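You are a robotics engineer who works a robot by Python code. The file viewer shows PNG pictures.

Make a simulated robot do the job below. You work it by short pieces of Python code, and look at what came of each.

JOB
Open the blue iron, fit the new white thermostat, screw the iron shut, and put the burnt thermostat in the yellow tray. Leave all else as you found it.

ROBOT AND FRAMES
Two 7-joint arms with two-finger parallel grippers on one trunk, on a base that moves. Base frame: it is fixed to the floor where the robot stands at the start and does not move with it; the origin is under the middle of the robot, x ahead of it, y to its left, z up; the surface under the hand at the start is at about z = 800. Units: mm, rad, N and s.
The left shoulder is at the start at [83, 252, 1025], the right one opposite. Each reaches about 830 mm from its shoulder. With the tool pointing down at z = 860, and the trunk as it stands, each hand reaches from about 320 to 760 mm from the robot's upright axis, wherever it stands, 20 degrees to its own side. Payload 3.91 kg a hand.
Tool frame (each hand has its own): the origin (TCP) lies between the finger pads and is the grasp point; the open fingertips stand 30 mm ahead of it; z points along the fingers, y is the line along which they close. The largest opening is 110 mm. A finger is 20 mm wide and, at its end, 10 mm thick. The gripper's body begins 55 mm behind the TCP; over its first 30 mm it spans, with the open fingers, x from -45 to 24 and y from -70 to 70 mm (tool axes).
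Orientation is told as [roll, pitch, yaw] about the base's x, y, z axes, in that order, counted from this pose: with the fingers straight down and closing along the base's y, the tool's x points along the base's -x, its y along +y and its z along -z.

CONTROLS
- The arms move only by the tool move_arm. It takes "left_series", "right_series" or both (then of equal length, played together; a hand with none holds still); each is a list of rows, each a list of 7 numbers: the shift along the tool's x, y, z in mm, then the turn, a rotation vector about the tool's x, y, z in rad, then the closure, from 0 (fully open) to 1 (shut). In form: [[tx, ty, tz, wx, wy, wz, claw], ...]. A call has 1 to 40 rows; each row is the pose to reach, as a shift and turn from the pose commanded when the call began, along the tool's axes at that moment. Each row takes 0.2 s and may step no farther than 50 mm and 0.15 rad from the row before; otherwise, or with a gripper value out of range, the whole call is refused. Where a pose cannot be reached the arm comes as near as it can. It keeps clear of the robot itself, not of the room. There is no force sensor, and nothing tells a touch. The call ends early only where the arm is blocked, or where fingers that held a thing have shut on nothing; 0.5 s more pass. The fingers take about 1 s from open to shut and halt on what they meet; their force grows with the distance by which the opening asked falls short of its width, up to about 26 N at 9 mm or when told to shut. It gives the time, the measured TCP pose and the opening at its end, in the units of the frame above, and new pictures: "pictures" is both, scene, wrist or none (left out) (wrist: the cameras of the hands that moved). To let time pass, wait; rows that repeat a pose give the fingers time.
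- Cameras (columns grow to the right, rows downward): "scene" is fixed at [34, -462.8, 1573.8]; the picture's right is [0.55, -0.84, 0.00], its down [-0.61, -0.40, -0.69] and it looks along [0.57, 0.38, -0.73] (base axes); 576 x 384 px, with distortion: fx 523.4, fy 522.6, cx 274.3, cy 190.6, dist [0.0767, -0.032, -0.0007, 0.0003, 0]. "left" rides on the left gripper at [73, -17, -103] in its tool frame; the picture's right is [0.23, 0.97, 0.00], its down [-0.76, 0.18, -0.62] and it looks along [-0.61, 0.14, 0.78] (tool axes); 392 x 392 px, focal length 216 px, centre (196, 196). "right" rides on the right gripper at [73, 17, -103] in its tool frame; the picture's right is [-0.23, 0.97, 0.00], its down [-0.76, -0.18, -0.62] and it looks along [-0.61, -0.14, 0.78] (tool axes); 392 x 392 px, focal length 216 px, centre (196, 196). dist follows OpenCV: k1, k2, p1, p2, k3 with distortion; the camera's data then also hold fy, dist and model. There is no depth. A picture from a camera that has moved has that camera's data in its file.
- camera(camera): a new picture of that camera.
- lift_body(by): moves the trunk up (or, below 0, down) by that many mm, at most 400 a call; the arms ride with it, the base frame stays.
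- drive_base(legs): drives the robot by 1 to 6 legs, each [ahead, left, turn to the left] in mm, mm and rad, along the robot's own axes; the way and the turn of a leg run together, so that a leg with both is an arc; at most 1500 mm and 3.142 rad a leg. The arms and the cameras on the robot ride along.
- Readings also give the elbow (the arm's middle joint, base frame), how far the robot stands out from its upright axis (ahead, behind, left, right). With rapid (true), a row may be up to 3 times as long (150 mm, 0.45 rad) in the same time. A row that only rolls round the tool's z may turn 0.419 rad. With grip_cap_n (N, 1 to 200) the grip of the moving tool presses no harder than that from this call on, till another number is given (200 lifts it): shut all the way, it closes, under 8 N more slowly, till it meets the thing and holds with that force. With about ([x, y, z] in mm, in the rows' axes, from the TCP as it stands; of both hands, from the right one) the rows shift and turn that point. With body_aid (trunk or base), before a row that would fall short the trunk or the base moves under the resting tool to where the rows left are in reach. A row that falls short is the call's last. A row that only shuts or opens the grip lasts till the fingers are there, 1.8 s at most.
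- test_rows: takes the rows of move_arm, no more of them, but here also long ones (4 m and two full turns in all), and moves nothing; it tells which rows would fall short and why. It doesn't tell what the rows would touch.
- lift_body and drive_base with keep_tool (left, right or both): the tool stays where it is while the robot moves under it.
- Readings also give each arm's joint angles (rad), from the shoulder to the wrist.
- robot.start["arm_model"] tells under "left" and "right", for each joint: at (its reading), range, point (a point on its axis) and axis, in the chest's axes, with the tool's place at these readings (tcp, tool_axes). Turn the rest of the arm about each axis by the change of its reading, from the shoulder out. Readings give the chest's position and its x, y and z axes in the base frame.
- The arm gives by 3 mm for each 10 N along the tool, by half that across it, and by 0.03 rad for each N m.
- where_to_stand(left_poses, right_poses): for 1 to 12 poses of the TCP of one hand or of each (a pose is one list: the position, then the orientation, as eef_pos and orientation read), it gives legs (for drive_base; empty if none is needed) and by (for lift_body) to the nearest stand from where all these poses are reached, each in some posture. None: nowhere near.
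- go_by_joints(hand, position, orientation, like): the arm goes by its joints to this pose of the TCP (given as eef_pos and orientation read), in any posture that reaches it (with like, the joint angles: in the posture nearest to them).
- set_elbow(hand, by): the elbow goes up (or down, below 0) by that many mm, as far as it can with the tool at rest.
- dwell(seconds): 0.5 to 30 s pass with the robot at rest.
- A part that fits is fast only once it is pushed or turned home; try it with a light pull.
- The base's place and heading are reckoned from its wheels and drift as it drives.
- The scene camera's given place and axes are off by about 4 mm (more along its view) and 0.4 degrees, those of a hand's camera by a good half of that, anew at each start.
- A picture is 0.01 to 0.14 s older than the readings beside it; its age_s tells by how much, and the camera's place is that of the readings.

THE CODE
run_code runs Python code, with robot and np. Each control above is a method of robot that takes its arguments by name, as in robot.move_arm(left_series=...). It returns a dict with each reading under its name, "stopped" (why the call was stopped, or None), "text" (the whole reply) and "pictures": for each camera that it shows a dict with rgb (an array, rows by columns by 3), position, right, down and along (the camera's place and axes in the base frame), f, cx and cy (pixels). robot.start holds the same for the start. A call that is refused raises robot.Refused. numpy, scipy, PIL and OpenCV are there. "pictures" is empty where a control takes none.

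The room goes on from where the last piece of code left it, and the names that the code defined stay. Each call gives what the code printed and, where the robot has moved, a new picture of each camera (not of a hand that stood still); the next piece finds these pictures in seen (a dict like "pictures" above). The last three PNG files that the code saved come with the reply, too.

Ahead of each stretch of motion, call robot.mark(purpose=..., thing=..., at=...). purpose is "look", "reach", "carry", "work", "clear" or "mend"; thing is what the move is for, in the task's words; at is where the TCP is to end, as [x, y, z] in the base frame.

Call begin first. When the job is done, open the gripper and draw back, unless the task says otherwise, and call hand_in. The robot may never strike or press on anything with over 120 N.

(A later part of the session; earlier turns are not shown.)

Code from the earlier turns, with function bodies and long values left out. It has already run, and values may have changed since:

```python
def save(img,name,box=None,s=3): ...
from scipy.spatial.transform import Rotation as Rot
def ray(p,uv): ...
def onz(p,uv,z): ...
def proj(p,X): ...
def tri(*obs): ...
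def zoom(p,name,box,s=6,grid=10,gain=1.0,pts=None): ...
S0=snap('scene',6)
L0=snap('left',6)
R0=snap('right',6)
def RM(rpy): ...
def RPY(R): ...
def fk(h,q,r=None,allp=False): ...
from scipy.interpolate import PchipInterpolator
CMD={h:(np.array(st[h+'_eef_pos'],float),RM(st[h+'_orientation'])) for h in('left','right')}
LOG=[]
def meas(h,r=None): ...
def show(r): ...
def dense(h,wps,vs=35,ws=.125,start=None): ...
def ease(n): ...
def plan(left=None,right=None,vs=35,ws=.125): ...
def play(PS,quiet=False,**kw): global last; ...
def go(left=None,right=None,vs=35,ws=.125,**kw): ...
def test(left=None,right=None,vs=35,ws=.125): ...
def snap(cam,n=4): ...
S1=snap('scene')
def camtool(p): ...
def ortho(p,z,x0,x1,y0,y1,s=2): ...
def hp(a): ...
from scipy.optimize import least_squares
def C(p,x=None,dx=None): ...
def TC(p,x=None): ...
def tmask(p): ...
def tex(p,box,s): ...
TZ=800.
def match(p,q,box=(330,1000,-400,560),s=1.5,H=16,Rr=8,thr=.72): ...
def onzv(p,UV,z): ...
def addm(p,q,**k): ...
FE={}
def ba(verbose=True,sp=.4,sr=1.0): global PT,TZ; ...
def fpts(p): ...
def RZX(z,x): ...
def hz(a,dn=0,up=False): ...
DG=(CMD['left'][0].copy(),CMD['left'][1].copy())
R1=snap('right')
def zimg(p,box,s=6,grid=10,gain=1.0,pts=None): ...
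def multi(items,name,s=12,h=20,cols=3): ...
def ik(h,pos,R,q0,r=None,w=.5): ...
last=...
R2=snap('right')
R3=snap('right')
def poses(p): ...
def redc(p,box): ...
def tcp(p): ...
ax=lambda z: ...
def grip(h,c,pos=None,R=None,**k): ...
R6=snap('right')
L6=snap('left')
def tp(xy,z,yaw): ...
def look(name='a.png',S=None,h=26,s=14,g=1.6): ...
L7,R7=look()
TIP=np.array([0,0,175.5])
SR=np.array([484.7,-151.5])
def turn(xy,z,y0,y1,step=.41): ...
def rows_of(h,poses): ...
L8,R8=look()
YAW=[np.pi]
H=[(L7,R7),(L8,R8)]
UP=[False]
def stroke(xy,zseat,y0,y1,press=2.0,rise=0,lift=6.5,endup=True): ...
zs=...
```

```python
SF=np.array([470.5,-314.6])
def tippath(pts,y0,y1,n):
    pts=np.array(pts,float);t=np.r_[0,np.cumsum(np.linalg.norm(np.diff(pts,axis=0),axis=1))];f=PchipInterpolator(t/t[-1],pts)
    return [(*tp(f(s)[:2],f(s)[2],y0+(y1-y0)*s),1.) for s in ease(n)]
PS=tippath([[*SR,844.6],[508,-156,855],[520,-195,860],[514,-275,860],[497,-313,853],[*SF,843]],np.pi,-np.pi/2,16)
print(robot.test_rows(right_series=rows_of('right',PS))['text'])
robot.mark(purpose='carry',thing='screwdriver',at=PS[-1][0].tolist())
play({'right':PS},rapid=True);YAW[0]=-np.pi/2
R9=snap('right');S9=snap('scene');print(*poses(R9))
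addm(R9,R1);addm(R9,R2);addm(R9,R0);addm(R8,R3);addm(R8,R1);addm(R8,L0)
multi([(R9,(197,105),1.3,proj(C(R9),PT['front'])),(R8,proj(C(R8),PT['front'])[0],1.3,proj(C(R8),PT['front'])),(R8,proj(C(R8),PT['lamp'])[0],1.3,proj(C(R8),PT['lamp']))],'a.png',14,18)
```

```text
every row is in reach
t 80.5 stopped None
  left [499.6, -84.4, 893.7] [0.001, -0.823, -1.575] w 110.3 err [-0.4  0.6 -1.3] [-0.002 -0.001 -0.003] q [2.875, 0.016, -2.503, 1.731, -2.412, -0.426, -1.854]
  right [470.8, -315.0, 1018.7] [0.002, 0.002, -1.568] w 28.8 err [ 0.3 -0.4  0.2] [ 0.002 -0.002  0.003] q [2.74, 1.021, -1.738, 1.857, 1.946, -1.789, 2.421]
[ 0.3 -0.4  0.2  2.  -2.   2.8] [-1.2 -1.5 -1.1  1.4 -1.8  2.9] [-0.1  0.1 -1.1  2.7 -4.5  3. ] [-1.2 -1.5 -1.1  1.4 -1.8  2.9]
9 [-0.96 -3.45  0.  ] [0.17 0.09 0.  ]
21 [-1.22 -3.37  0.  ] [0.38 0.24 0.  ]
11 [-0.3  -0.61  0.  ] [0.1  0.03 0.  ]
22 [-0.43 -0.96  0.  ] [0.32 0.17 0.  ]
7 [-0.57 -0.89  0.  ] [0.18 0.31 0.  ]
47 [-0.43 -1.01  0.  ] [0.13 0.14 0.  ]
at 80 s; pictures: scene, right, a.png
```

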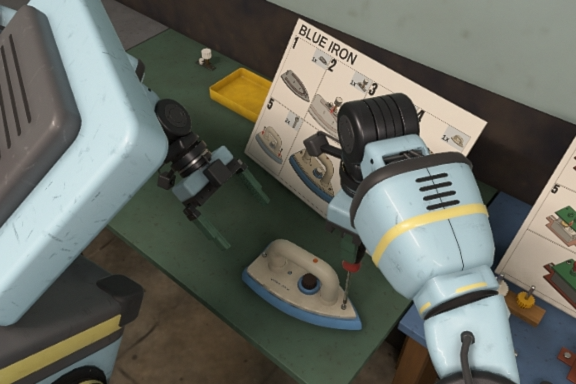

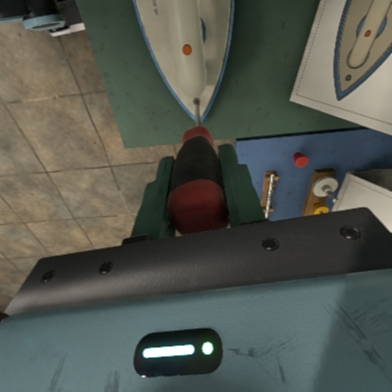

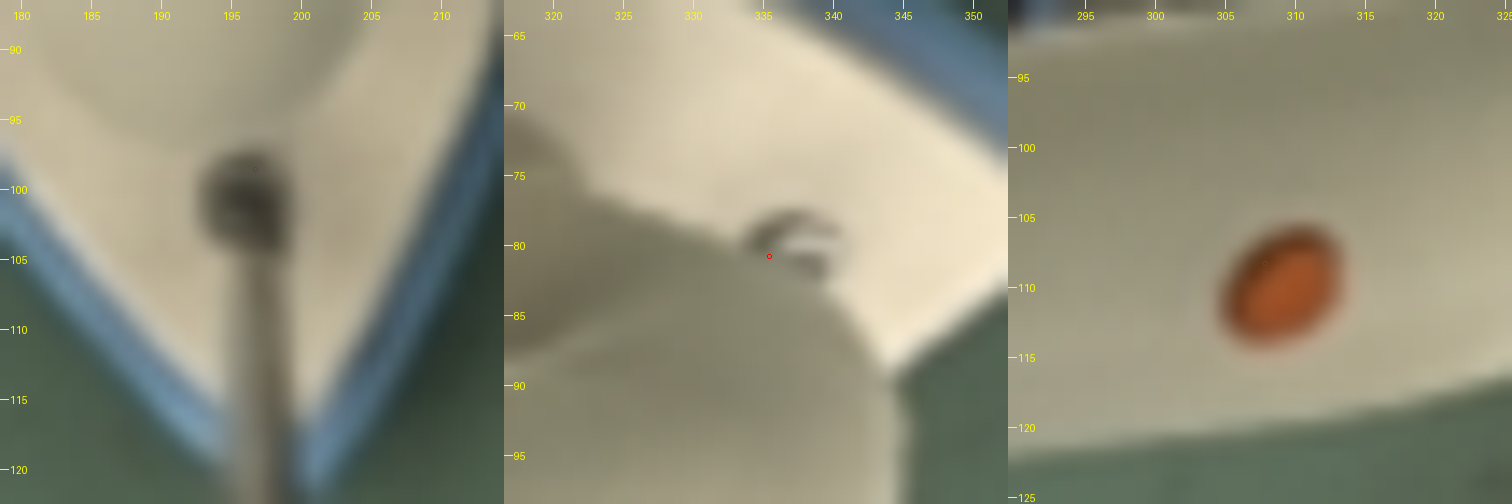

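```python
FE['front']+=[(R9,(195.8,100.9))];FE['lamp']+=[(R8,(308.9,110.1)),(R9,redc(R9,(178,40,196,58)))]
ba(sp=.7,sr=2)
t=TC(R9);print(onz(t,(196.3,102.3),174.5),[onz(t,(195.8,100.9),z).round(2) for z in(183.5,185,187)])
print(*poses(R9))
multi([(S9,(344,300),1.3),(S0,(344,300),1.3),(S9,(264,255),1.5),(S0,(264,255),1.5)],'a.png',12,16,4)
```

```text
left [ 2.19 -0.79 -0.08 -1.18 -5.28  2.83] sd [0.3 0.3 0.4 1.6 1.5 1.3]
right [-1.18 -1.66  0.55 -1.7  -1.8   3.13] sd [0.3 0.3 0.4 1.4 1.3 1.2]
scene [ 1.33 -0.6   0.21  2.43  3.89  3.72] sd [3.2 3.1 3.  3.3 3.5 3.7]
TZ 797.57 0.49 dx rms [0.44 0.64 0.6  1.13 0.91 0.7 ]
match [0.08, 0.08, 0.14, 0.09, 0.12, 0.09, 0.07, 0.07, 0.05, 0.06, 0.06, 0.05, 0.05, 0.04, 0.07, 0.13, 0.05, 0.07, 0.07, 0.05, 0.08, 0.07, 0.04]
tool [[1.0, 0.8], [1.0, 0.1], [-0.3, -0.0], [-0.8, 0.3], [1.3, 0.6], [-0.4, -0.2], [-1.1, 0.8], [0.6, 0.4], [0.4, 0.3], [-0.8, 0.0], [-0.5, 0.1], [1.0, -0.3], [1.4, -0.3], [-0.9, -0.8]]
dtip [497.2 182.  804. ] sd [0.5 0.6 1.3] [-0.1  0.1  0.1 -0.1]
dhole [686.4 181.7 830.4] sd [2.7 0.7 3.1] [ 0.  -0.1 -0.2  0.1  0.1 -0.1]
dblack [513.  182.5 803.7] sd [0.6 0.6 1.6] [ 0.4 -0.3 -0.2  0.2]
sheetL [711.9  53.4 800.5] sd [1.5 1.  1.7] [-0.   0.1 -0.   0. ]
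rear [ 484.3 -152.1  833.4] sd [0.3 0.4 0.6] [ 0.1  0.   0.   0.3 -0.3  0.2  0.1 -0.2  0.3 -0.  -0.3  0.1  0.1 -0.  -0.  -0.2]
front [ 469.4 -314.8  833.4] sd [0.5 0.5 0.9] [-0.1 -0.   0.  -0.1  0.1  0.   0.1  0.3]
hole [ 479.  -207.1  831.4] sd [0.7 0.6 1.2] [-0.1  0.1 -0.   0.1]
lamp [ 475.2 -255.   906.8] sd [0.3 0.4 0.8] [-0.1 -0.1  0.1 -0.1 -0.   0.1  0.1 -0.1 -0.  -0.2]
tip2 [511.4 -71.4 835.1] sd [0.7 1.  1.8] [-0.  -0.2  0.   0.7]
[  0.38151925  -0.29339972 174.5       ] [array([ -0.26,  -1.05, 183.5 ]), array([ -0.65,  -1.14, 185.  ]), array([ -1.17,  -1.26, 187.  ])]
[ 0.3 -0.4  0.2  2.  -2.   2.8] [-1.2 -1.5 -1.1  1.4 -1.8  2.9] [-0.1  0.1 -1.1  2.7 -4.5  3. ] [-0.6 -0.2 -1.5  3.6 -2.8  3.3]
at 80 s; pictures: a.png
```

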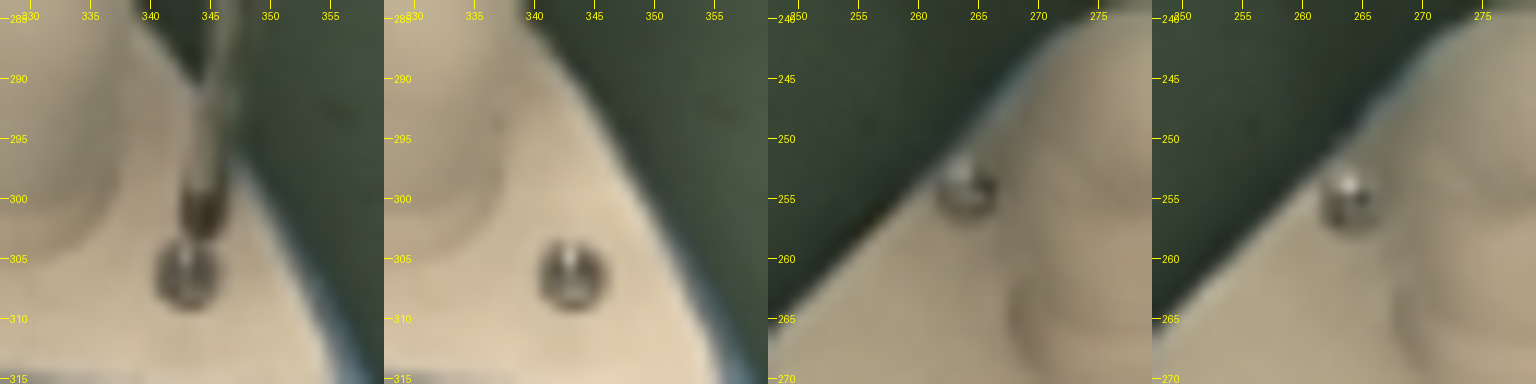

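```python
SF=np.array([469.6,-315.0]);zs=832.8;HF=[]
robot.mark(purpose='work',thing='nose screw',at=tp(SF,833,0)[0].tolist())
def zread(r):
    P_=poses(r);return r['cmd']['right'][0][2]-TIP[2]+np.array([P_[0][2],P_[1][2]+.5,P_[2][2]-.3])
for i in range(2):
    HF.append(stroke(SF,zs,-np.pi/2,np.pi,rise=.525,lift=7.5,press=2.3,endup=False)+(snap('scene'),));zs+=.525;print(zread(HF[-1][1]))
print([zread(h[1]) for h in H[:4]])
multi([(h[2],(344,303),1.3) for h in HF]+[(h[1],(197,105),1.5) for h in HF],'a.png',12,16,4)
```

```text
t 84.0 err [-0.6  1.   1.4 -0.7 -4.3  5. ] read [3.  3.6] fk [4.9 3.1] tip [ 469.7 -314.2  832.2] w 28.8
[833.7625 832.6625 835.3625]
t 90.6 err [-0.5  0.3  2.   0.8 -4.1 -6.8] read [ 2.5 -7.6] fk [ 3.7 -7. ] tip [ 469.9 -314.6  833.3] w 28.8
[833.7875 833.7875 834.6875]
[array([833.9, 833.3, 832.9]), array([833.7, 833.5, 833.7]), array([833.8, 834.7, 832.3]), array([833.7, 834.1, 833.8])]
at 91 s; pictures: scene, right, a.png
```

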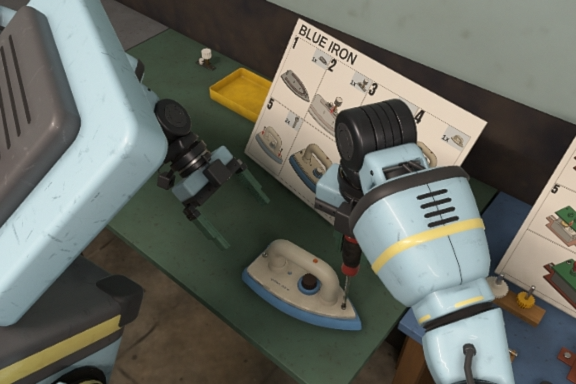

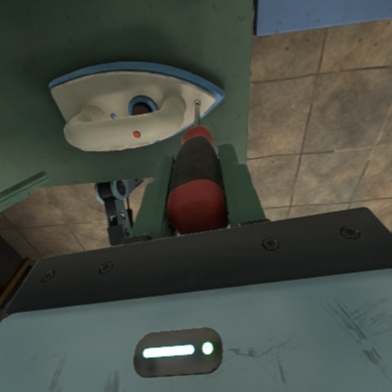

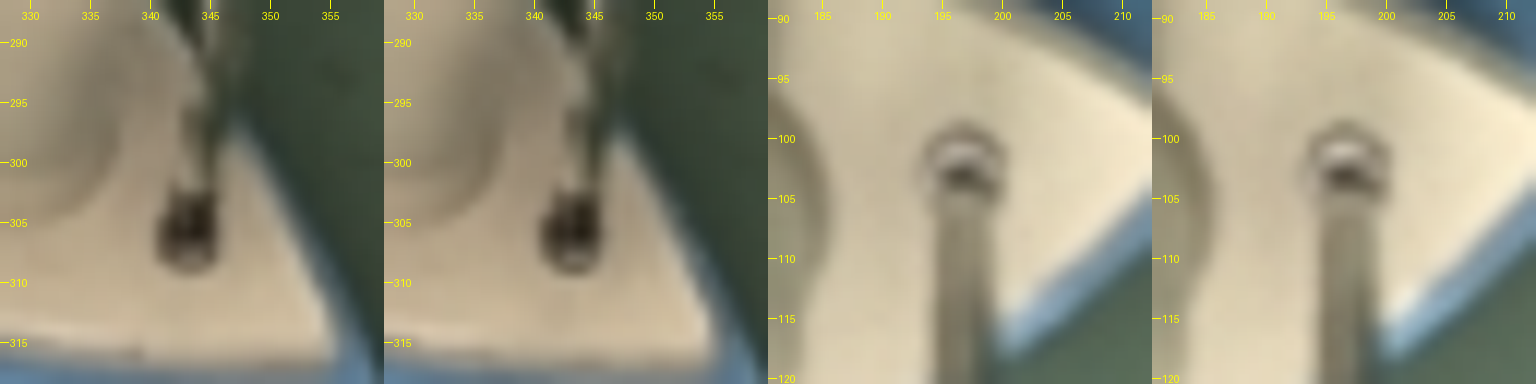

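```python
def loc(p,refs,sp=1.,sr=3.,pr=True,**k):
    ms=[(q,match(q,p,**k)) for q in refs];ms=[(q,m) for q,m in ms if len(m)>=3]
    X=np.vstack([onzv(C(q),m[:,0],TZ) for q,m in ms]);U=np.vstack([m[:,1] for q,m in ms])
    f=lambda d:np.r_[np.arcsinh((proj(C(p,None,d),X)-U).ravel()/.25),d/np.r_[[sp]*3,[sr]*3]]
    s=least_squares(f,p.get('dx',np.zeros(6)),method='lm');p['dx']=s.x
    if pr: print('loc n',len(X),'med',(np.median(abs(s.fun[:-6]))*.25).round(2),'dx',s.x.round(1))
    return tcp(p)
for i in range(4):
    HF.append(stroke(SF,zs,-np.pi/2,np.pi,rise=.525,lift=7.5,press=2.3,endup=False)+(snap('scene'),));zs+=.525
for h in HF:
    t,R=loc(h[1],[R8,R2,R9],pr=False);print((t+R@TIP).round(2))
for h in H:
    t,R=loc(dict(h[1]),[R8,R2,R3],pr=False);print('rear',(t+R@TIP).round(2),(h[1]['cmd']['right'][0][2]-175.5).round(1))
multi([(h[2],(344,303),1.3) for h in HF[2:]]+[(h[1],(197,105),1.5) for h in HF[2:]],'a.png',12,16,4)
```

```text
t 97.2 err [-0.8  0.3  2.4  3.8  1.5 -2.7] read [ 3.9 -2.6] fk [ 3.3 -0.7] tip [ 468.5 -314.1  834.2] w 28.8
t 103.8 err [-0.  -0.5  2.5  4.1  0.5 -1. ] read [ 2.8 -3.6] fk [ 3.3 -1.2] tip [ 469.5 -314.8  834.8] w 28.8
t 110.3 err [-1.7  0.6  2.3  0.  -5.1  1.4] read [3.  0.4] fk [ 2.8 -0.8] tip [ 468.8 -314.4  835.1] w 28.8
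t 116.9 err [-1.3 -0.   0.8  5.3 -3.9 -0.3] read [ 2.4 -0.6] fk [3.4 0.2] tip [ 469.  -314.1  834.2] w 28.8
[ 470.77 -314.73  832.74]
[ 470.19 -314.74  833.33]
[ 470.03 -314.61  834.11]
[ 470.19 -314.84  834.55]
[ 470.08 -314.74  835.02]
[ 469.76 -314.71  835.14]
rear [ 484.59 -151.73  833.41] 831.5
rear [ 485.21 -152.39  832.8 ] 830.7
rear [ 485.15 -152.15  833.2 ] 831.6
rear [ 485.28 -152.08  833.59] 832.2
rear [ 485.56 -152.19  841.92] 841.5
rear [ 485.14 -151.27  840.51] 842.0
rear [ 485.11 -151.93  841.8 ] 842.6
rear [ 484.97 -151.21  843.98] 844.1
rear [ 485.04 -151.56  843.76] 844.6
at 117 s; pictures: scene, a.png
```

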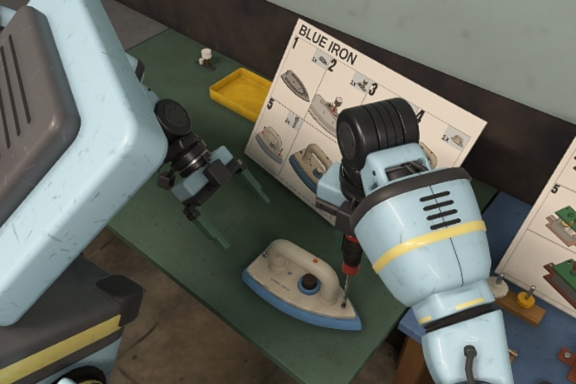

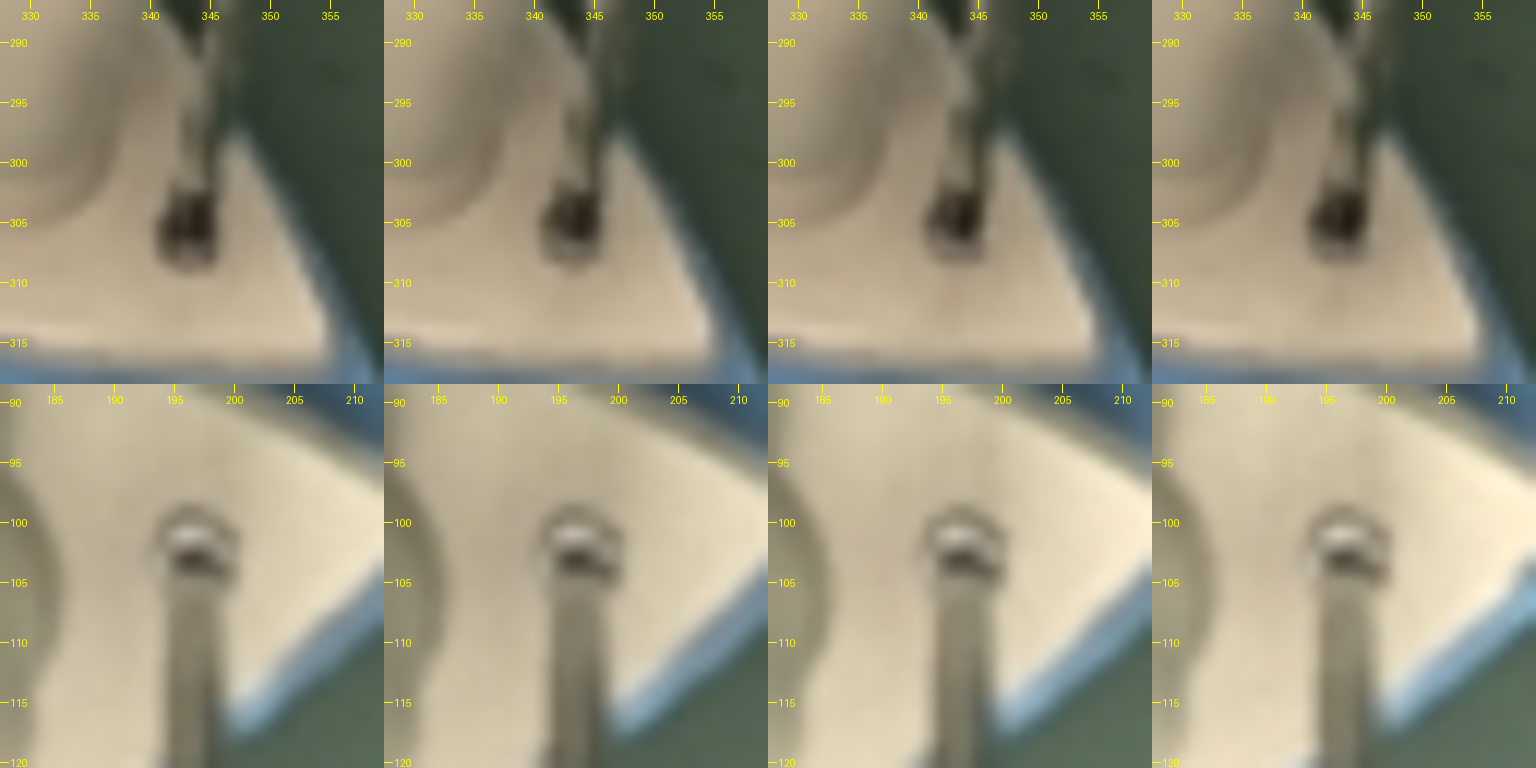

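```python
HF.append(stroke(SF,835.3,-np.pi/2,np.pi,rise=.2,lift=7.5,press=2.0,endup=False)+(snap('scene'),))
t,R=loc(HF[-1][1],[R8,R2,R9]);print((t+R@TIP).round(2))
for h in HF:
    t,R=loc(dict(h[1]),[HF[4][1]],pr=False);print((t+R@TIP).round(2))
# iron frame
RE=np.array([484.8,-152.0]);FR=np.array([469.9,-314.8]);AX=(FR-RE)/np.linalg.norm(FR-RE);ANG=np.arctan2(AX[1],AX[0]);print(ANG,np.linalg.norm(FR-RE))
def IF(s,l,z): return np.array([*(RE+s*AX+l*np.array([-AX[1],AX[0]])),z])
def toIF(X): d=np.array(X)[:2]-RE;return np.array([d@AX,d@[-AX[1],AX[0]],X[2]]).round(1)
print(toIF(PT['lamp']),toIF(PT['hole']))
print('knob',toIF(tri((C(S0),(308.8,279)),(C(L0),(18.5,102.5)))[0]))
save(np.clip(np.hstack([ortho(C(R1),891,400,560,-370,-110,3),ortho(C(R1),822,400,560,-370,-110,3)])*1.2,0,255),'a.png',None,1)
zoom(L6,'b.png',(110,55,250,220),7,gain=1.6)
zoom(L0,'c.png',(0,60,80,140),10,gain=1.2)
```

```text
t 123.5 err [ 0.2 -0.8  1.2  4.4 -1.7 -4.2] read [ 2.4 -1.6] fk [ 2.3 -1.3] tip [ 470.1 -315.1  834.6] w 28.8
loc n 19 med 0.08 dx [ 0.3  0.2 -0.3 -1.7 -1.1 -2.3]
[ 469.8  -314.71  835.02]
[ 470.66 -314.65  832.82]
[ 470.16 -314.74  833.41]
[ 470.04 -314.7   833.85]
[ 470.06 -314.8   834.59]
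[ 470.06 -314.74  835.11]
[ 469.72 -314.73  835.32]
[ 469.81 -314.74  835.31]
-1.6620653959549536 163.4804269629854
[103.4  -0.2 906.8] [ 55.4  -0.7 831.4]
knob [ 95.4  -1.5 848.4]
at 123 s; pictures: scene, a.png, b.png, c.png
```

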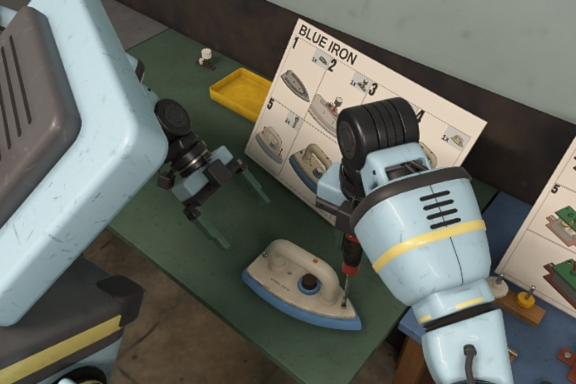

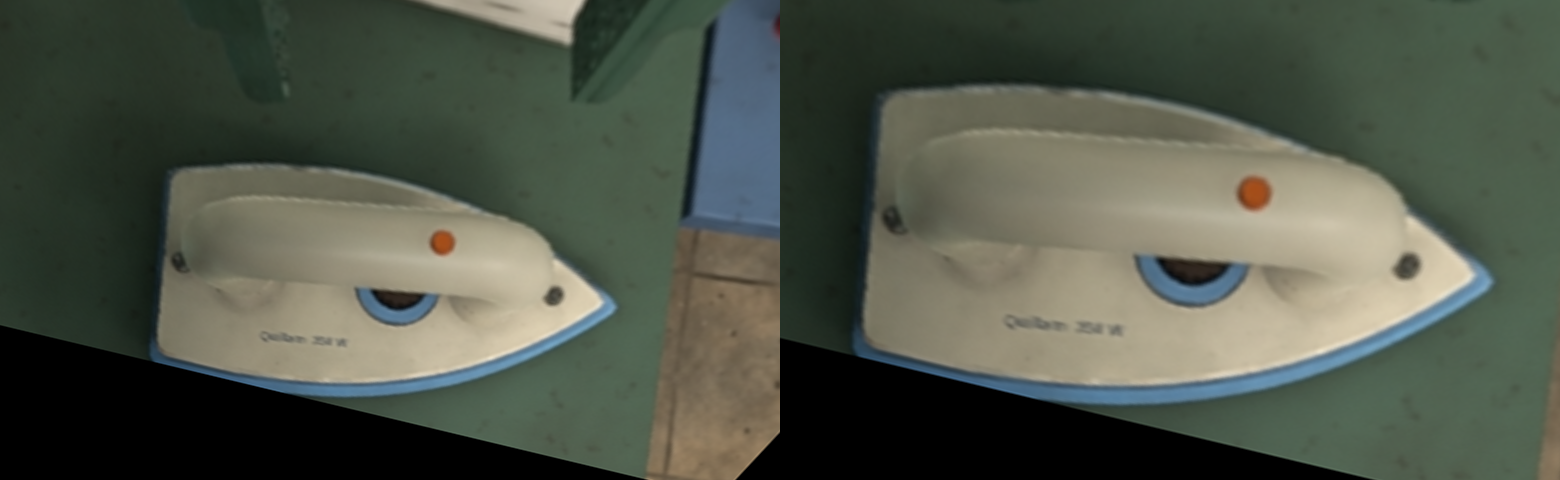

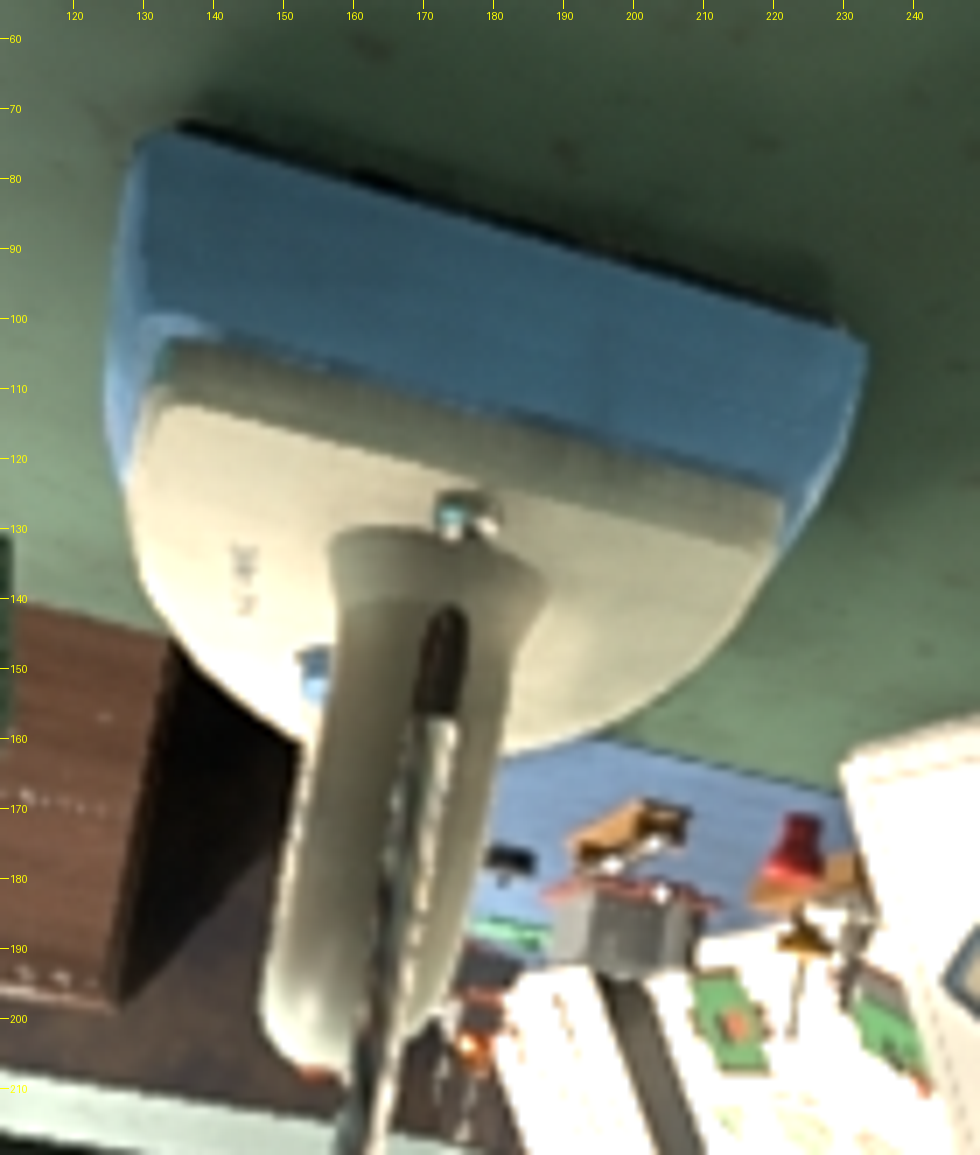

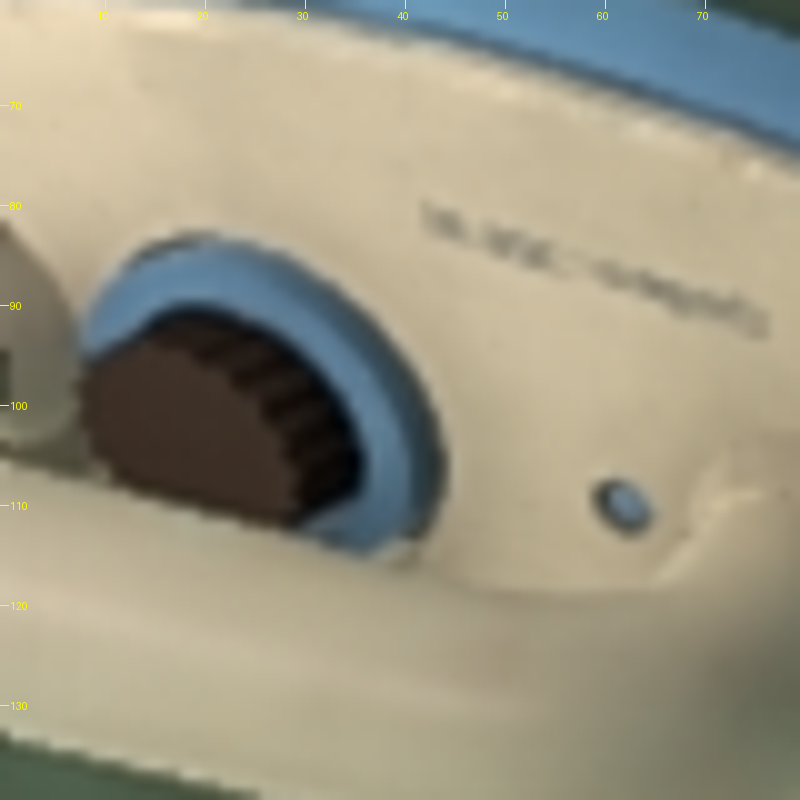

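```python
RH=hz(ANG,1.15);GH=IF(78,-.2,891.5)-RH[:,2]*10
WL=[(GH-RH[:,2]*45+[0,18,0],hz(ANG,1.05),.45),(GH,RH,.55)]
PARK=(np.array([500,-440,1045.]),RM([0,0,2.5]))
WR=[(tp(SF,856,np.pi)[0],),([480,-360,1045],[0,0,2.95]),PARK]
test(left=WL+[(GH+[0,0,50],),([590,50,940],),([590,50,873],)],right=WR)
robot.mark(purpose='clear',thing='nose screw',at=PARK[0].tolist())
play({'right':[(*tp(SF,z,np.pi),1.) for z in(838,850)]},quiet=True)
r=snap('right');s=snap('scene')
multi([(s,(344,300),1.3),(r,(197,105),1.5)],'a.png',12,16,4)
```

```text
19 left hand would fall short: row 3, 4, 5, 6, 7, 8, 9, 10, 11, 12, 13, 14, 15, 16, 17, 18, 19 (row 3: joint 1, 5 at its end (1 is at the shoulder); short by 11.0 mm and 0.035 rad; another posture of the arm reaches the last pose; with body_aid the robot looks for a place from which the rows are in reach)
at 124 s; pictures: scene, right, a.png
```

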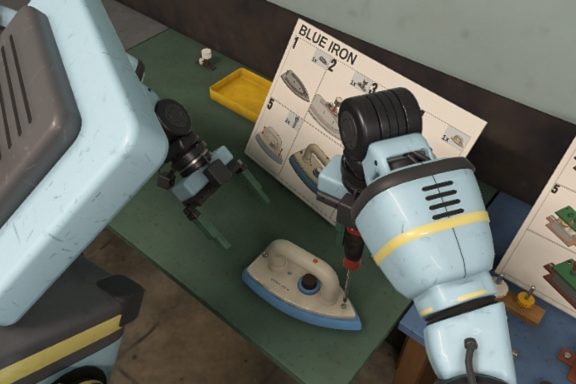

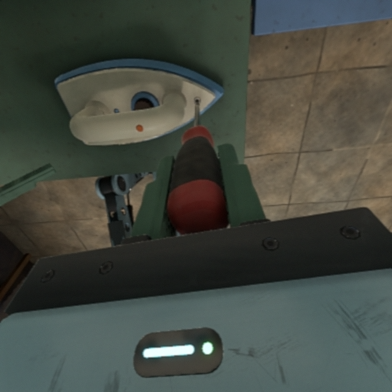

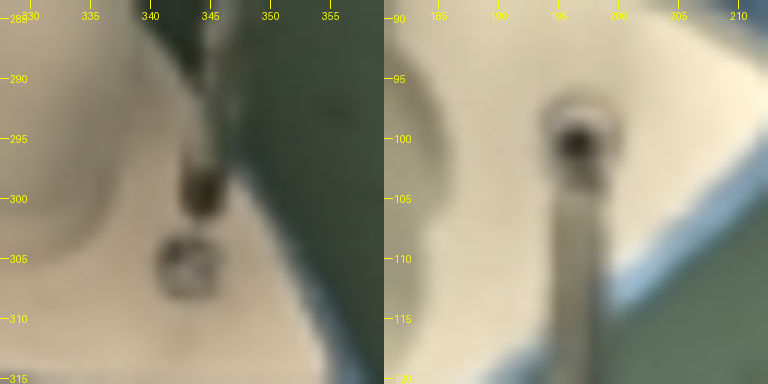

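```python
ql=np.array(last['left_joint angles']);print(ql,last['left_elbow'])
def iks(h,pos,R,r=None,seeds=None):
    out=[]
    for q0 in seeds or [[2.3,0,-1.5,1,-1.5,1.3,2.5],[2.3,0,-1.5,1,-1.5,1.3,-2.],[2.3,0,-1.5,1,1.5,-1.3,0],[2.7,0,-2.4,1,-2.7,-1.,-2]]:
        q,e=ik(h,np.array(pos,float),R,np.array(q0,float),r)
        if e<1: out.append(q.round(2))
    return out
def shifted(dx,dy,dth=0):
    r=dict(last);Rz=Rot.from_euler('z',dth).as_matrix();r['chest position']=Rz@np.array(last['chest position'])+[dx,dy,0];r['chest axes']=np.array(last['chest axes'])@Rz.T;return r
for sh in((0,0),(40,-100)):
  print(sh)
  for n,pos,R in(('handle1.15',GH,RH),('handle v',IF(78,0,900),RM([0,0,ANG])),('handle v flip',IF(78,0,900),RM([0,0,ANG+np.pi])),('handle up1.15',GH,hz(ANG,1.15,True)),('knob v',IF(95,0,862),RM([0,0,ANG])),('knob yaw0',IF(95,0,862),RM([0,0,0])),('put',[590,50,873],RH),('put v',[590,50,873],RM([0,0,ANG])),('put2',[455,30,850],RM([0,0,ANG]))):
    print(' ',n,*iks('left',pos,R,shifted(*sh)))
```

```text
[ 2.876  0.016 -2.505  1.733 -2.412 -0.428 -1.854] [352.5, 240.0, 1223.5]
(0, 0)
  handle1.15 [ 2.23 -0.23 -1.49  1.16 -1.43  1.25  2.85] [ 2.19 -0.23 -1.43  1.16  1.64 -1.3  -0.28]
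  handle v
  handle v flip
  handle up1.15 [ 2.19 -0.23 -1.43  1.16 -1.5   1.3  -0.28] [ 2.29 -0.23 -1.56  1.16 -1.34  1.19 -0.3 ] [ 2.33 -0.23 -1.62  1.16  1.87 -1.16  2.83]
  knob v
  knob yaw0
  put [ 2.14  0.43 -1.47  1.4  -1.34  1.34  2.43] [ 2.09  0.42 -1.38  1.4   1.74 -1.39 -0.7 ]
  put v [ 2.29  0.24 -1.64  1.3  -1.45  1.56  2.53] [ 2.25  0.24 -1.58  1.3   1.64 -1.6  -0.61]
  put2 [ 2.48  0.3  -1.87  1.85 -1.33  1.3   2.95] [ 2.27  0.34 -1.64  1.85  1.65 -1.51 -0.15]
(40, -100)
  handle1.15 [ 2.54  0.08 -1.82  1.68 -1.14  0.91  2.95] [ 2.19  0.1  -1.44  1.68  1.64 -1.28 -0.09]
  handle v [ 2.59 -0.17 -1.83  1.42 -1.1   1.33  2.95] [ 2.32 -0.14 -1.54  1.42  1.72 -1.61 -0.1 ]
  handle v flip [ 2.59 -0.17 -1.83  1.42  2.05 -1.33  2.95] [ 2.5  -0.15 -1.73  1.42 -1.22  1.42 -0.15] [ 2.68 -0.19 -1.93  1.42  2.16 -1.25  2.9 ]
  handle up1.15 [ 2.18  0.1  -1.44  1.68 -1.51  1.29 -0.09] [ 2.33  0.11 -1.6   1.68 -1.37  1.12 -0.11] [ 2.91 -0.1  -2.23  1.68  2.72 -0.59  2.49]
  knob v [ 2.56 -0.24 -1.91  1.38 -1.1   1.25  2.95] [ 2.26 -0.19 -1.59  1.38  1.67 -1.56 -0.1 ]
  knob yaw0 [ 2.31 -0.19 -1.64  1.38 -1.42  1.5  -1.59] [ 2.32 -0.19 -1.65  1.38  1.73 -1.5   1.55]
  put [ 2.15  0.74 -1.47  1.67 -1.3   1.34  2.38] [ 2.08  0.73 -1.38  1.67  1.8  -1.39 -0.74]
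  put v [ 2.32  0.57 -1.66  1.65 -1.45  1.55  2.55] [ 2.27  0.57 -1.6   1.65  1.66 -1.59 -0.59]
  put2 [ 2.51  0.63 -1.89  2.17 -1.41  1.32  2.95] [ 2.29  0.67 -1.65  2.17  1.64 -1.51 -0.17]
at 124 s; pictures: none, as the robot has not moved
```

```python
print('legs L0',onz(C(L0),(130,11),0).round(),onz(C(L0),(130,16),0).round(),onz(C(L0),(314,95),0).round(),onz(C(L0),(312,98),0).round())
print('legs R0',onz(C(R0),(216,24),0).round(),onz(C(R0),(216,35),0).round(),onz(C(R0),(204,77),0).round())
p=HF[-1][1]
for z in(100,250,400): print(z,onz(C(p),(100,185),z).round(),onz(C(p),(135,185),z).round(),onz(C(p),(125,240),z).round(),onz(C(S0),(143,288),z).round(),onz(C(S0),(138,318),z).round())
zoom(p,'a.png',(0,130,200,270),6,gain=2)
zoom(R6,'b.png',(0,0,200,160),6,gain=2)
zoom(R9,'c.png',(0,0,200,160),6,gain=2)
```

```text
legs L0 [ 378. -321.    0.] [ 394. -320.    0.] [493. 554.   0.] [508. 552.   0.]
legs R0 [ 374. -350.    0.] [ 408. -356.    0.] [ 545. -435.    0.]
100 [-40. 383. 100.] [-87. 185. 100.] [-526.  453.  100.] [604. 416. 100.] [514. 354. 100.]
250 [ 46. 277. 250.] [  7. 108. 250.] [-367.  337.  250.] [546. 327. 250.] [466. 271. 250.]
400 [133. 171. 400.] [100.  32. 400.] [-209.  220.  400.] [488. 237. 400.] [417. 187. 400.]
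at 124 s; pictures: a.png, b.png, c.png
```

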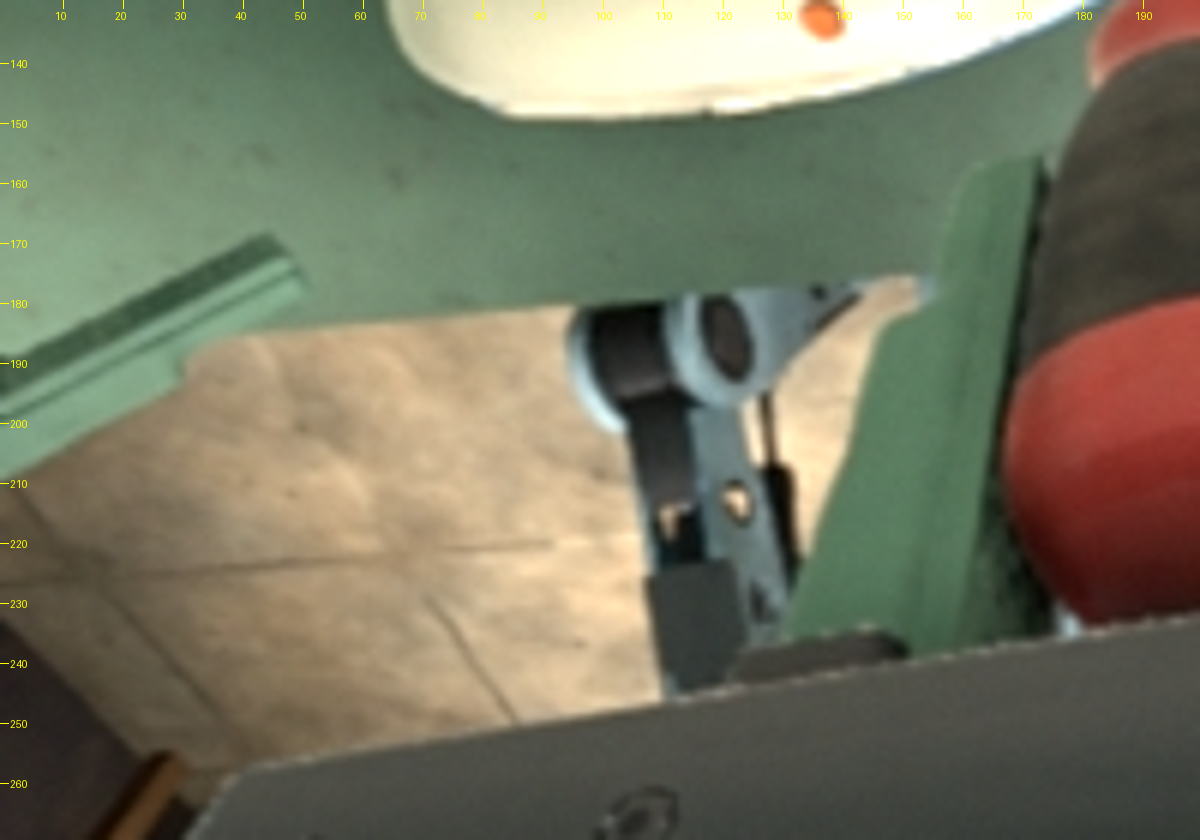

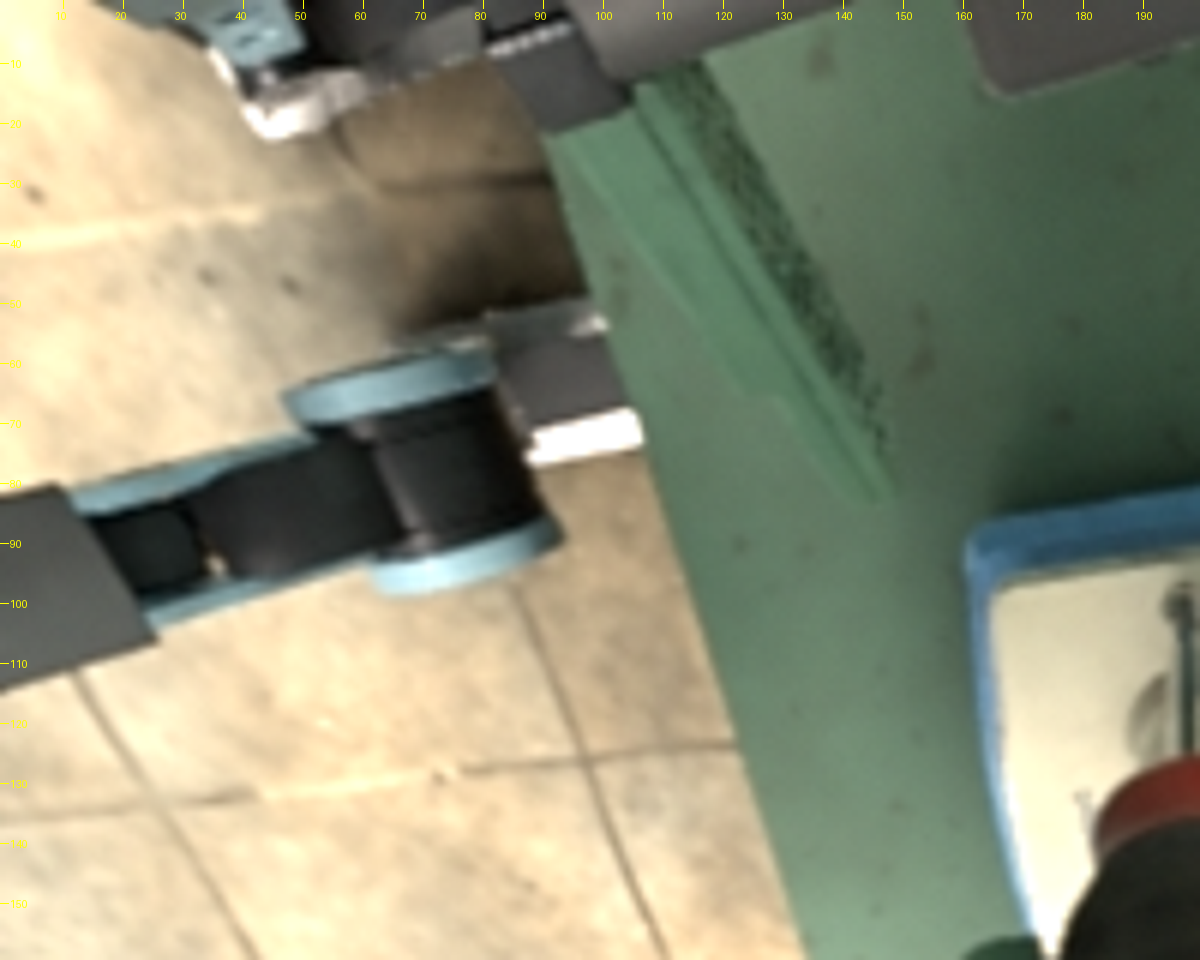

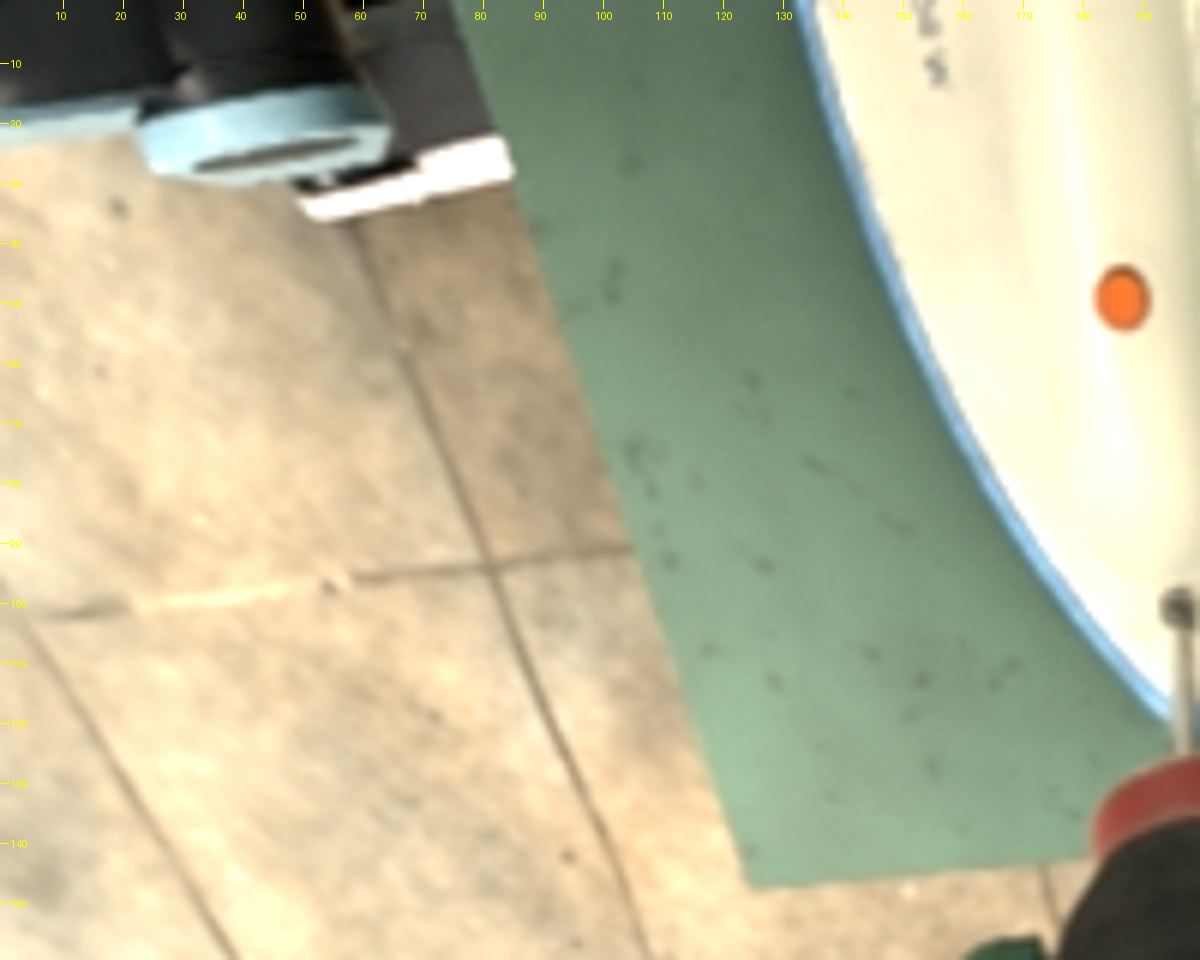

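```python
print('new thermo',onz(C(S1),(207,65.5),800).round(),onz(C(S1),(205.7,50.3),843).round(),'ends',onz(C(S1),(196.5,61),799).round(),onz(C(S1),(214.3,68.7),799).round())
print('tray',[onz(C(S1),uv,822).round() for uv in((209,87.5),(241,67),(257,114))])
B=(100,15,-.42);rB=shifted(*B)
RV=RM([0,0,ANG+np.pi])
for n,pos,R in(('handle',IF(78,0,900),RV),('handle up',IF(78,0,960),RV),('collar',IF(95,0,856),RV),('knob25',IF(95,-8,856),RM([0,-.4,ANG+np.pi/2])),('knob v',IF(95,0,860),RM([0,0,ANG+np.pi/2])),('new25',[915,330,850],RM([0,-.4,0])),('tray',[865,175,860],RM([0,-.4,0])),('put',[600,60,873],RV),('put2',[480,60,830],RV),('drv',DG[0],DG[1])):
    print(' ',n,*iks('left',pos,R,rB,[[2.3,0,-1.5,1,-1.5,1.3,-1.]]))
for pos in([485,-152,1008],[470,-315,1008],[430,-440,1030]):
    print(iks('right',pos,RM([0,0,.5]),rB,[[2.6,.6,-1.6,1.7,1.9,-1.7,.5]]))
Rz=Rot.from_euler('z',B[2]).as_matrix()
pre=Rz.T@(IF(78,0,965)-[B[0]-2.5,B[1],0])-[2.5,0,0];Rpre=Rz.T@RV
q,e=ik('left',pre,Rpre,np.array([2.5,0,-1.7,1.6,-1.4,1.5,0]));print(pre,RPY(Rpre),q,e)
for s in np.linspace(0,1,11):
    p,R,J=fk('left',ql+(q-ql)*s,allp=True);print(p.round(),(p+R@[0,65,30]).round(),(p+R@[0,-65,30]).round(),(p+R@[95,0,-100]).round(),J[5].round())
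```

```text
new thermo [935. 327. 800.] [937. 328. 843.] ends [937. 364. 799.] [934. 303. 799.]
tray [array([837., 243., 822.]), array([951., 229., 822.]), array([816.,  88., 822.])]
  handle [ 2.45  0.04 -1.68  1.61 -1.29  1.46  0.29]
  handle up [ 2.56  0.04 -1.64  1.55 -1.18  1.53  0.25]
  collar [ 2.36 -0.01 -1.71  1.55 -1.38  1.43  0.3 ]
  knob25 [ 2.43 -0.11 -1.78  1.71 -1.68  1.52 -0.99]
  knob v [ 2.29 -0.   -1.63  1.55 -1.45  1.51 -1.26]
  new25 [ 2.23  1.16 -1.67  1.12 -1.68  1.17 -2.74]
  tray [ 2.32  1.05 -1.76  1.48 -1.8   1.26 -2.25]
  put [ 2.36  0.99 -1.67  2.15 -1.45  1.57 -0.09]
  put2
  drv [ 2.22  1.39 -1.65  2.23 -1.63  1.53 -1.86]
[array([ 2.6 ,  0.23, -1.53,  1.75,  2.01, -1.64,  0.62])]
[array([ 2.58,  0.63, -1.56,  1.83,  1.96, -1.73,  0.31])]
[array([ 2.62,  0.91, -1.56,  1.78,  1.92, -1.86,  0.  ])]
[444.41703186 -68.3835491  965.        ] [0.         0.         1.89952726] [ 2.55006449  0.04327684 -1.60968678  1.54989002 -1.19133903  1.55830083  0.25487284] 0.00031253183454058286
[500. -84. 894.] [ 565. -106.  873.] [ 435. -106.  873.] [500.  54. 892.] [ 500.   56. 1023.]
[ 522. -111.  908.] [ 588. -114.  880.] [ 466. -154.  898.] [478.  19. 899.] [ 493.   33. 1028.]
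[ 541. -129.  921.] [ 600. -114.  882.] [ 501. -187.  923.] [458. -20. 912.] [ 486.   12. 1036.]
[ 555. -137.  930.] [ 599. -111.  880.] [ 536. -205.  944.] [441. -60. 931.] [ 479.   -7. 1045.]
[ 562. -138.  936.] [ 586. -106.  876.] [ 568. -206.  957.] [432. -97. 956.] [ 471.  -23. 1057.]
[ 561. -134.  938.] [ 563. -103.  873.] [ 591. -195.  961.] [ 431. -130.  984.] [ 465.  -37. 1070.]
[ 552. -125.  938.] [ 531. -101.  874.] [ 601. -174.  956.] [ 438. -154. 1010.] [ 458.  -49. 1085.]
[ 533. -114.  938.] [ 494. -101.  880.] [ 597. -146.  946.] [ 449. -169. 1032.] [ 453.  -58. 1101.]
[ 507. -101.  942.] [ 456. -100.  892.] [ 578. -115.  935.] [ 461. -174. 1049.] [ 449.  -64. 1118.]
[477. -86. 950.] [418. -97. 911.] [545. -82. 930.] [ 470. -170. 1059.] [ 446.  -68. 1136.]
[444. -68. 965.] [383. -89. 935.] [506. -47. 935.] [ 475. -158. 1065.] [ 444.  -68. 1155.]
at 124 s; pictures: none, as the robot has not moved
```

```python
def jpath(h,q0,q1,n,bump,c0,c1,end=None):
    out=[];p0,R0_=fk(h,q0);d0=CMD[h][0]-p0
    for s in ease(n):
        p,R=fk(h,q0+(q1-q0)*s);out.append((p+d0*(1-s)+bump(s),R,c0+(c1-c0)*min(1,2*s)))
    if end is not None: out[-1]=(end[0],end[1],c1)
    return [(p,Rot.from_matrix(R).as_matrix(),c) for p,R,c in out]
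bump=PchipInterpolator([0,.2,.5,1],[[0,0,0],[-15,30,40],[-45,35,45],[0,0,0]])
PL=jpath('left',ql,q,28,bump,0,.5,(pre,Rpre))
print(max(Rot.from_matrix(a[1].T@b[1]).magnitude() for a,b in zip(PL,PL[1:])))
print(robot.test_rows(left_series=rows_of('left',PL))['text'])
```

```text
0.14117553090320664
left hand would fall short: row 8 (row 8: joint 1 at its end (1 is at the shoulder); short by 5.0 mm and 0.14 rad; another posture of the arm reaches the last pose; with body_aid the robot looks for a place from which the rows are in reach)
at 124 s; pictures: scene
```

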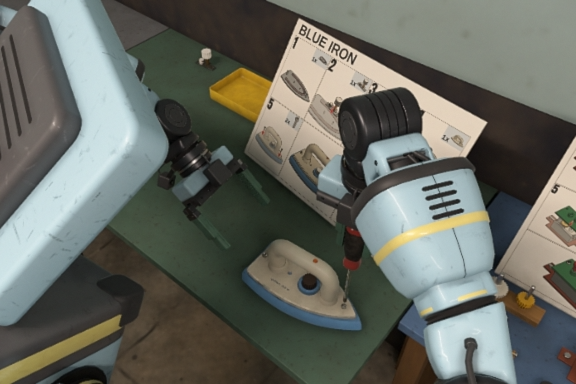

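```python
hp_=np.array([IF(s,0,z) for s,z in[(27,835),(27,860),(30,877),(40,888),(55,891),(80,891),(115,891),(135,870)]])
for pre in([455,0,990],[460,30,990]):
    pre=np.array(pre,float);q,e=ik('left',pre,Rpre,np.array([2.5,0,-1.6,1.6,-1.3,1.6,0]));print(q.round(2),e);dm=[];zz=[]
    for s in np.linspace(0,1,41):
        p,R=fk('left',ql+(q-ql)*s);X=np.array([p+R@v for v in([0,60,30],[0,-60,30],[0,-65,0],[95,0,-100])]);dm.append(np.linalg.norm(X[:,None]-hp_[None],axis=2).min()-14);zz.append(X[:,2].min())
    print(min(dm),min(zz),Rz@pre+[100,15,0])
```

```text
[ 2.56  0.24 -1.56  1.67 -1.19  1.63  0.2 ] 0.0004031720707829909
25.16494916125169 873.335650778202 [ 515.45546784 -170.53100614  990.        ]
[ 2.56  0.32 -1.57  1.72 -1.19  1.64  0.17] 0.0004779547027655313
27.90389208777394 873.335650778202 [ 532.25372614 -145.1771402   990.        ]
at 124 s; pictures: none, as the robot has not moved
```

```python
pre=np.array([455,0,990.]);q,e=ik('left',pre,Rpre,np.array([2.5,0,-1.6,1.6,-1.3,1.6,0]))
robot.mark(purpose='reach',thing="iron's handle",at=[515,-170,990])
r=robot.go_by_joints(hand='left',position=pre.tolist(),orientation=RPY(Rpre).tolist(),like=q.tolist());last=r;LOG.append(r)
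CMD['left']=(pre,Rpre);show(r)
assert not r['stopped']
def se2(b): 
    T=np.eye(4);T[:3,:3]=Rot.from_euler('z',b[2]).as_matrix();T[:2,3]=b[:2];return T
def leg_for(dx,dy,th):
    if abs(th)<1e-6: return [dx,dy,0]
    V=np.array([[np.sin(th),-(1-np.cos(th))],[1-np.cos(th),np.sin(th)]])/th;return [*map(float,np.linalg.solve(V,[dx,dy])),th]
b0=last['robot x, y, heading'];print(leg_for(*B))
r=robot.drive_base(legs=[leg_for(*B)]);last=r;LOG.append(r)
T=se2(r['robot x, y, heading'])@np.linalg.inv(se2(b0))
for h in CMD: CMD[h]=(T[:3,:3]@CMD[h][0]+T[:3,3],T[:3,:3]@CMD[h][1])
show(r);print(r['robot x, y, heading'])
L10=snap('left');R10=snap('right')
```

```text
t 128.0 stopped None
  left [456.0, 0.4, 989.9] [-0.001, -0.003, 1.903] w 110.3 err [ 1.   0.4 -0.1] [0.003 0.    0.003] q [2.538, 0.232, -1.539, 1.665, -1.203, 1.655, 0.213]
  right [469.4, -316.0, 1023.7] [-0.006, -0.001, 3.141] w 28.8 err [-0.2 -1.  -1.8] [ 0.006  0.001 -0.001] q [2.525, 1.019, -1.443, 1.84, 1.885, -1.925, -2.251]
[95.37565996803345, 35.778848995205024, -0.42]
t 129.8 stopped None
  left [516.3, -164.0, 990.5] [-0.002, -0.006, 1.493] w 110.3 err [-8.   1.7  0.5] [ 0.006 -0.002  0.001] q [2.538, 0.23, -1.539, 1.665, -1.203, 1.653, 0.213]
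  right [407.0, -460.8, 1024.4] [-0.004, 0.0, 2.732] w 28.8 err [-5.7 -0.2 -1.1] [ 0.004 -0.002 -0.002] q [2.525, 1.019, -1.443, 1.84, 1.885, -1.925, -2.251]
[104.5, 16.2, -0.408]
at 130 s; pictures: scene, right, left
```

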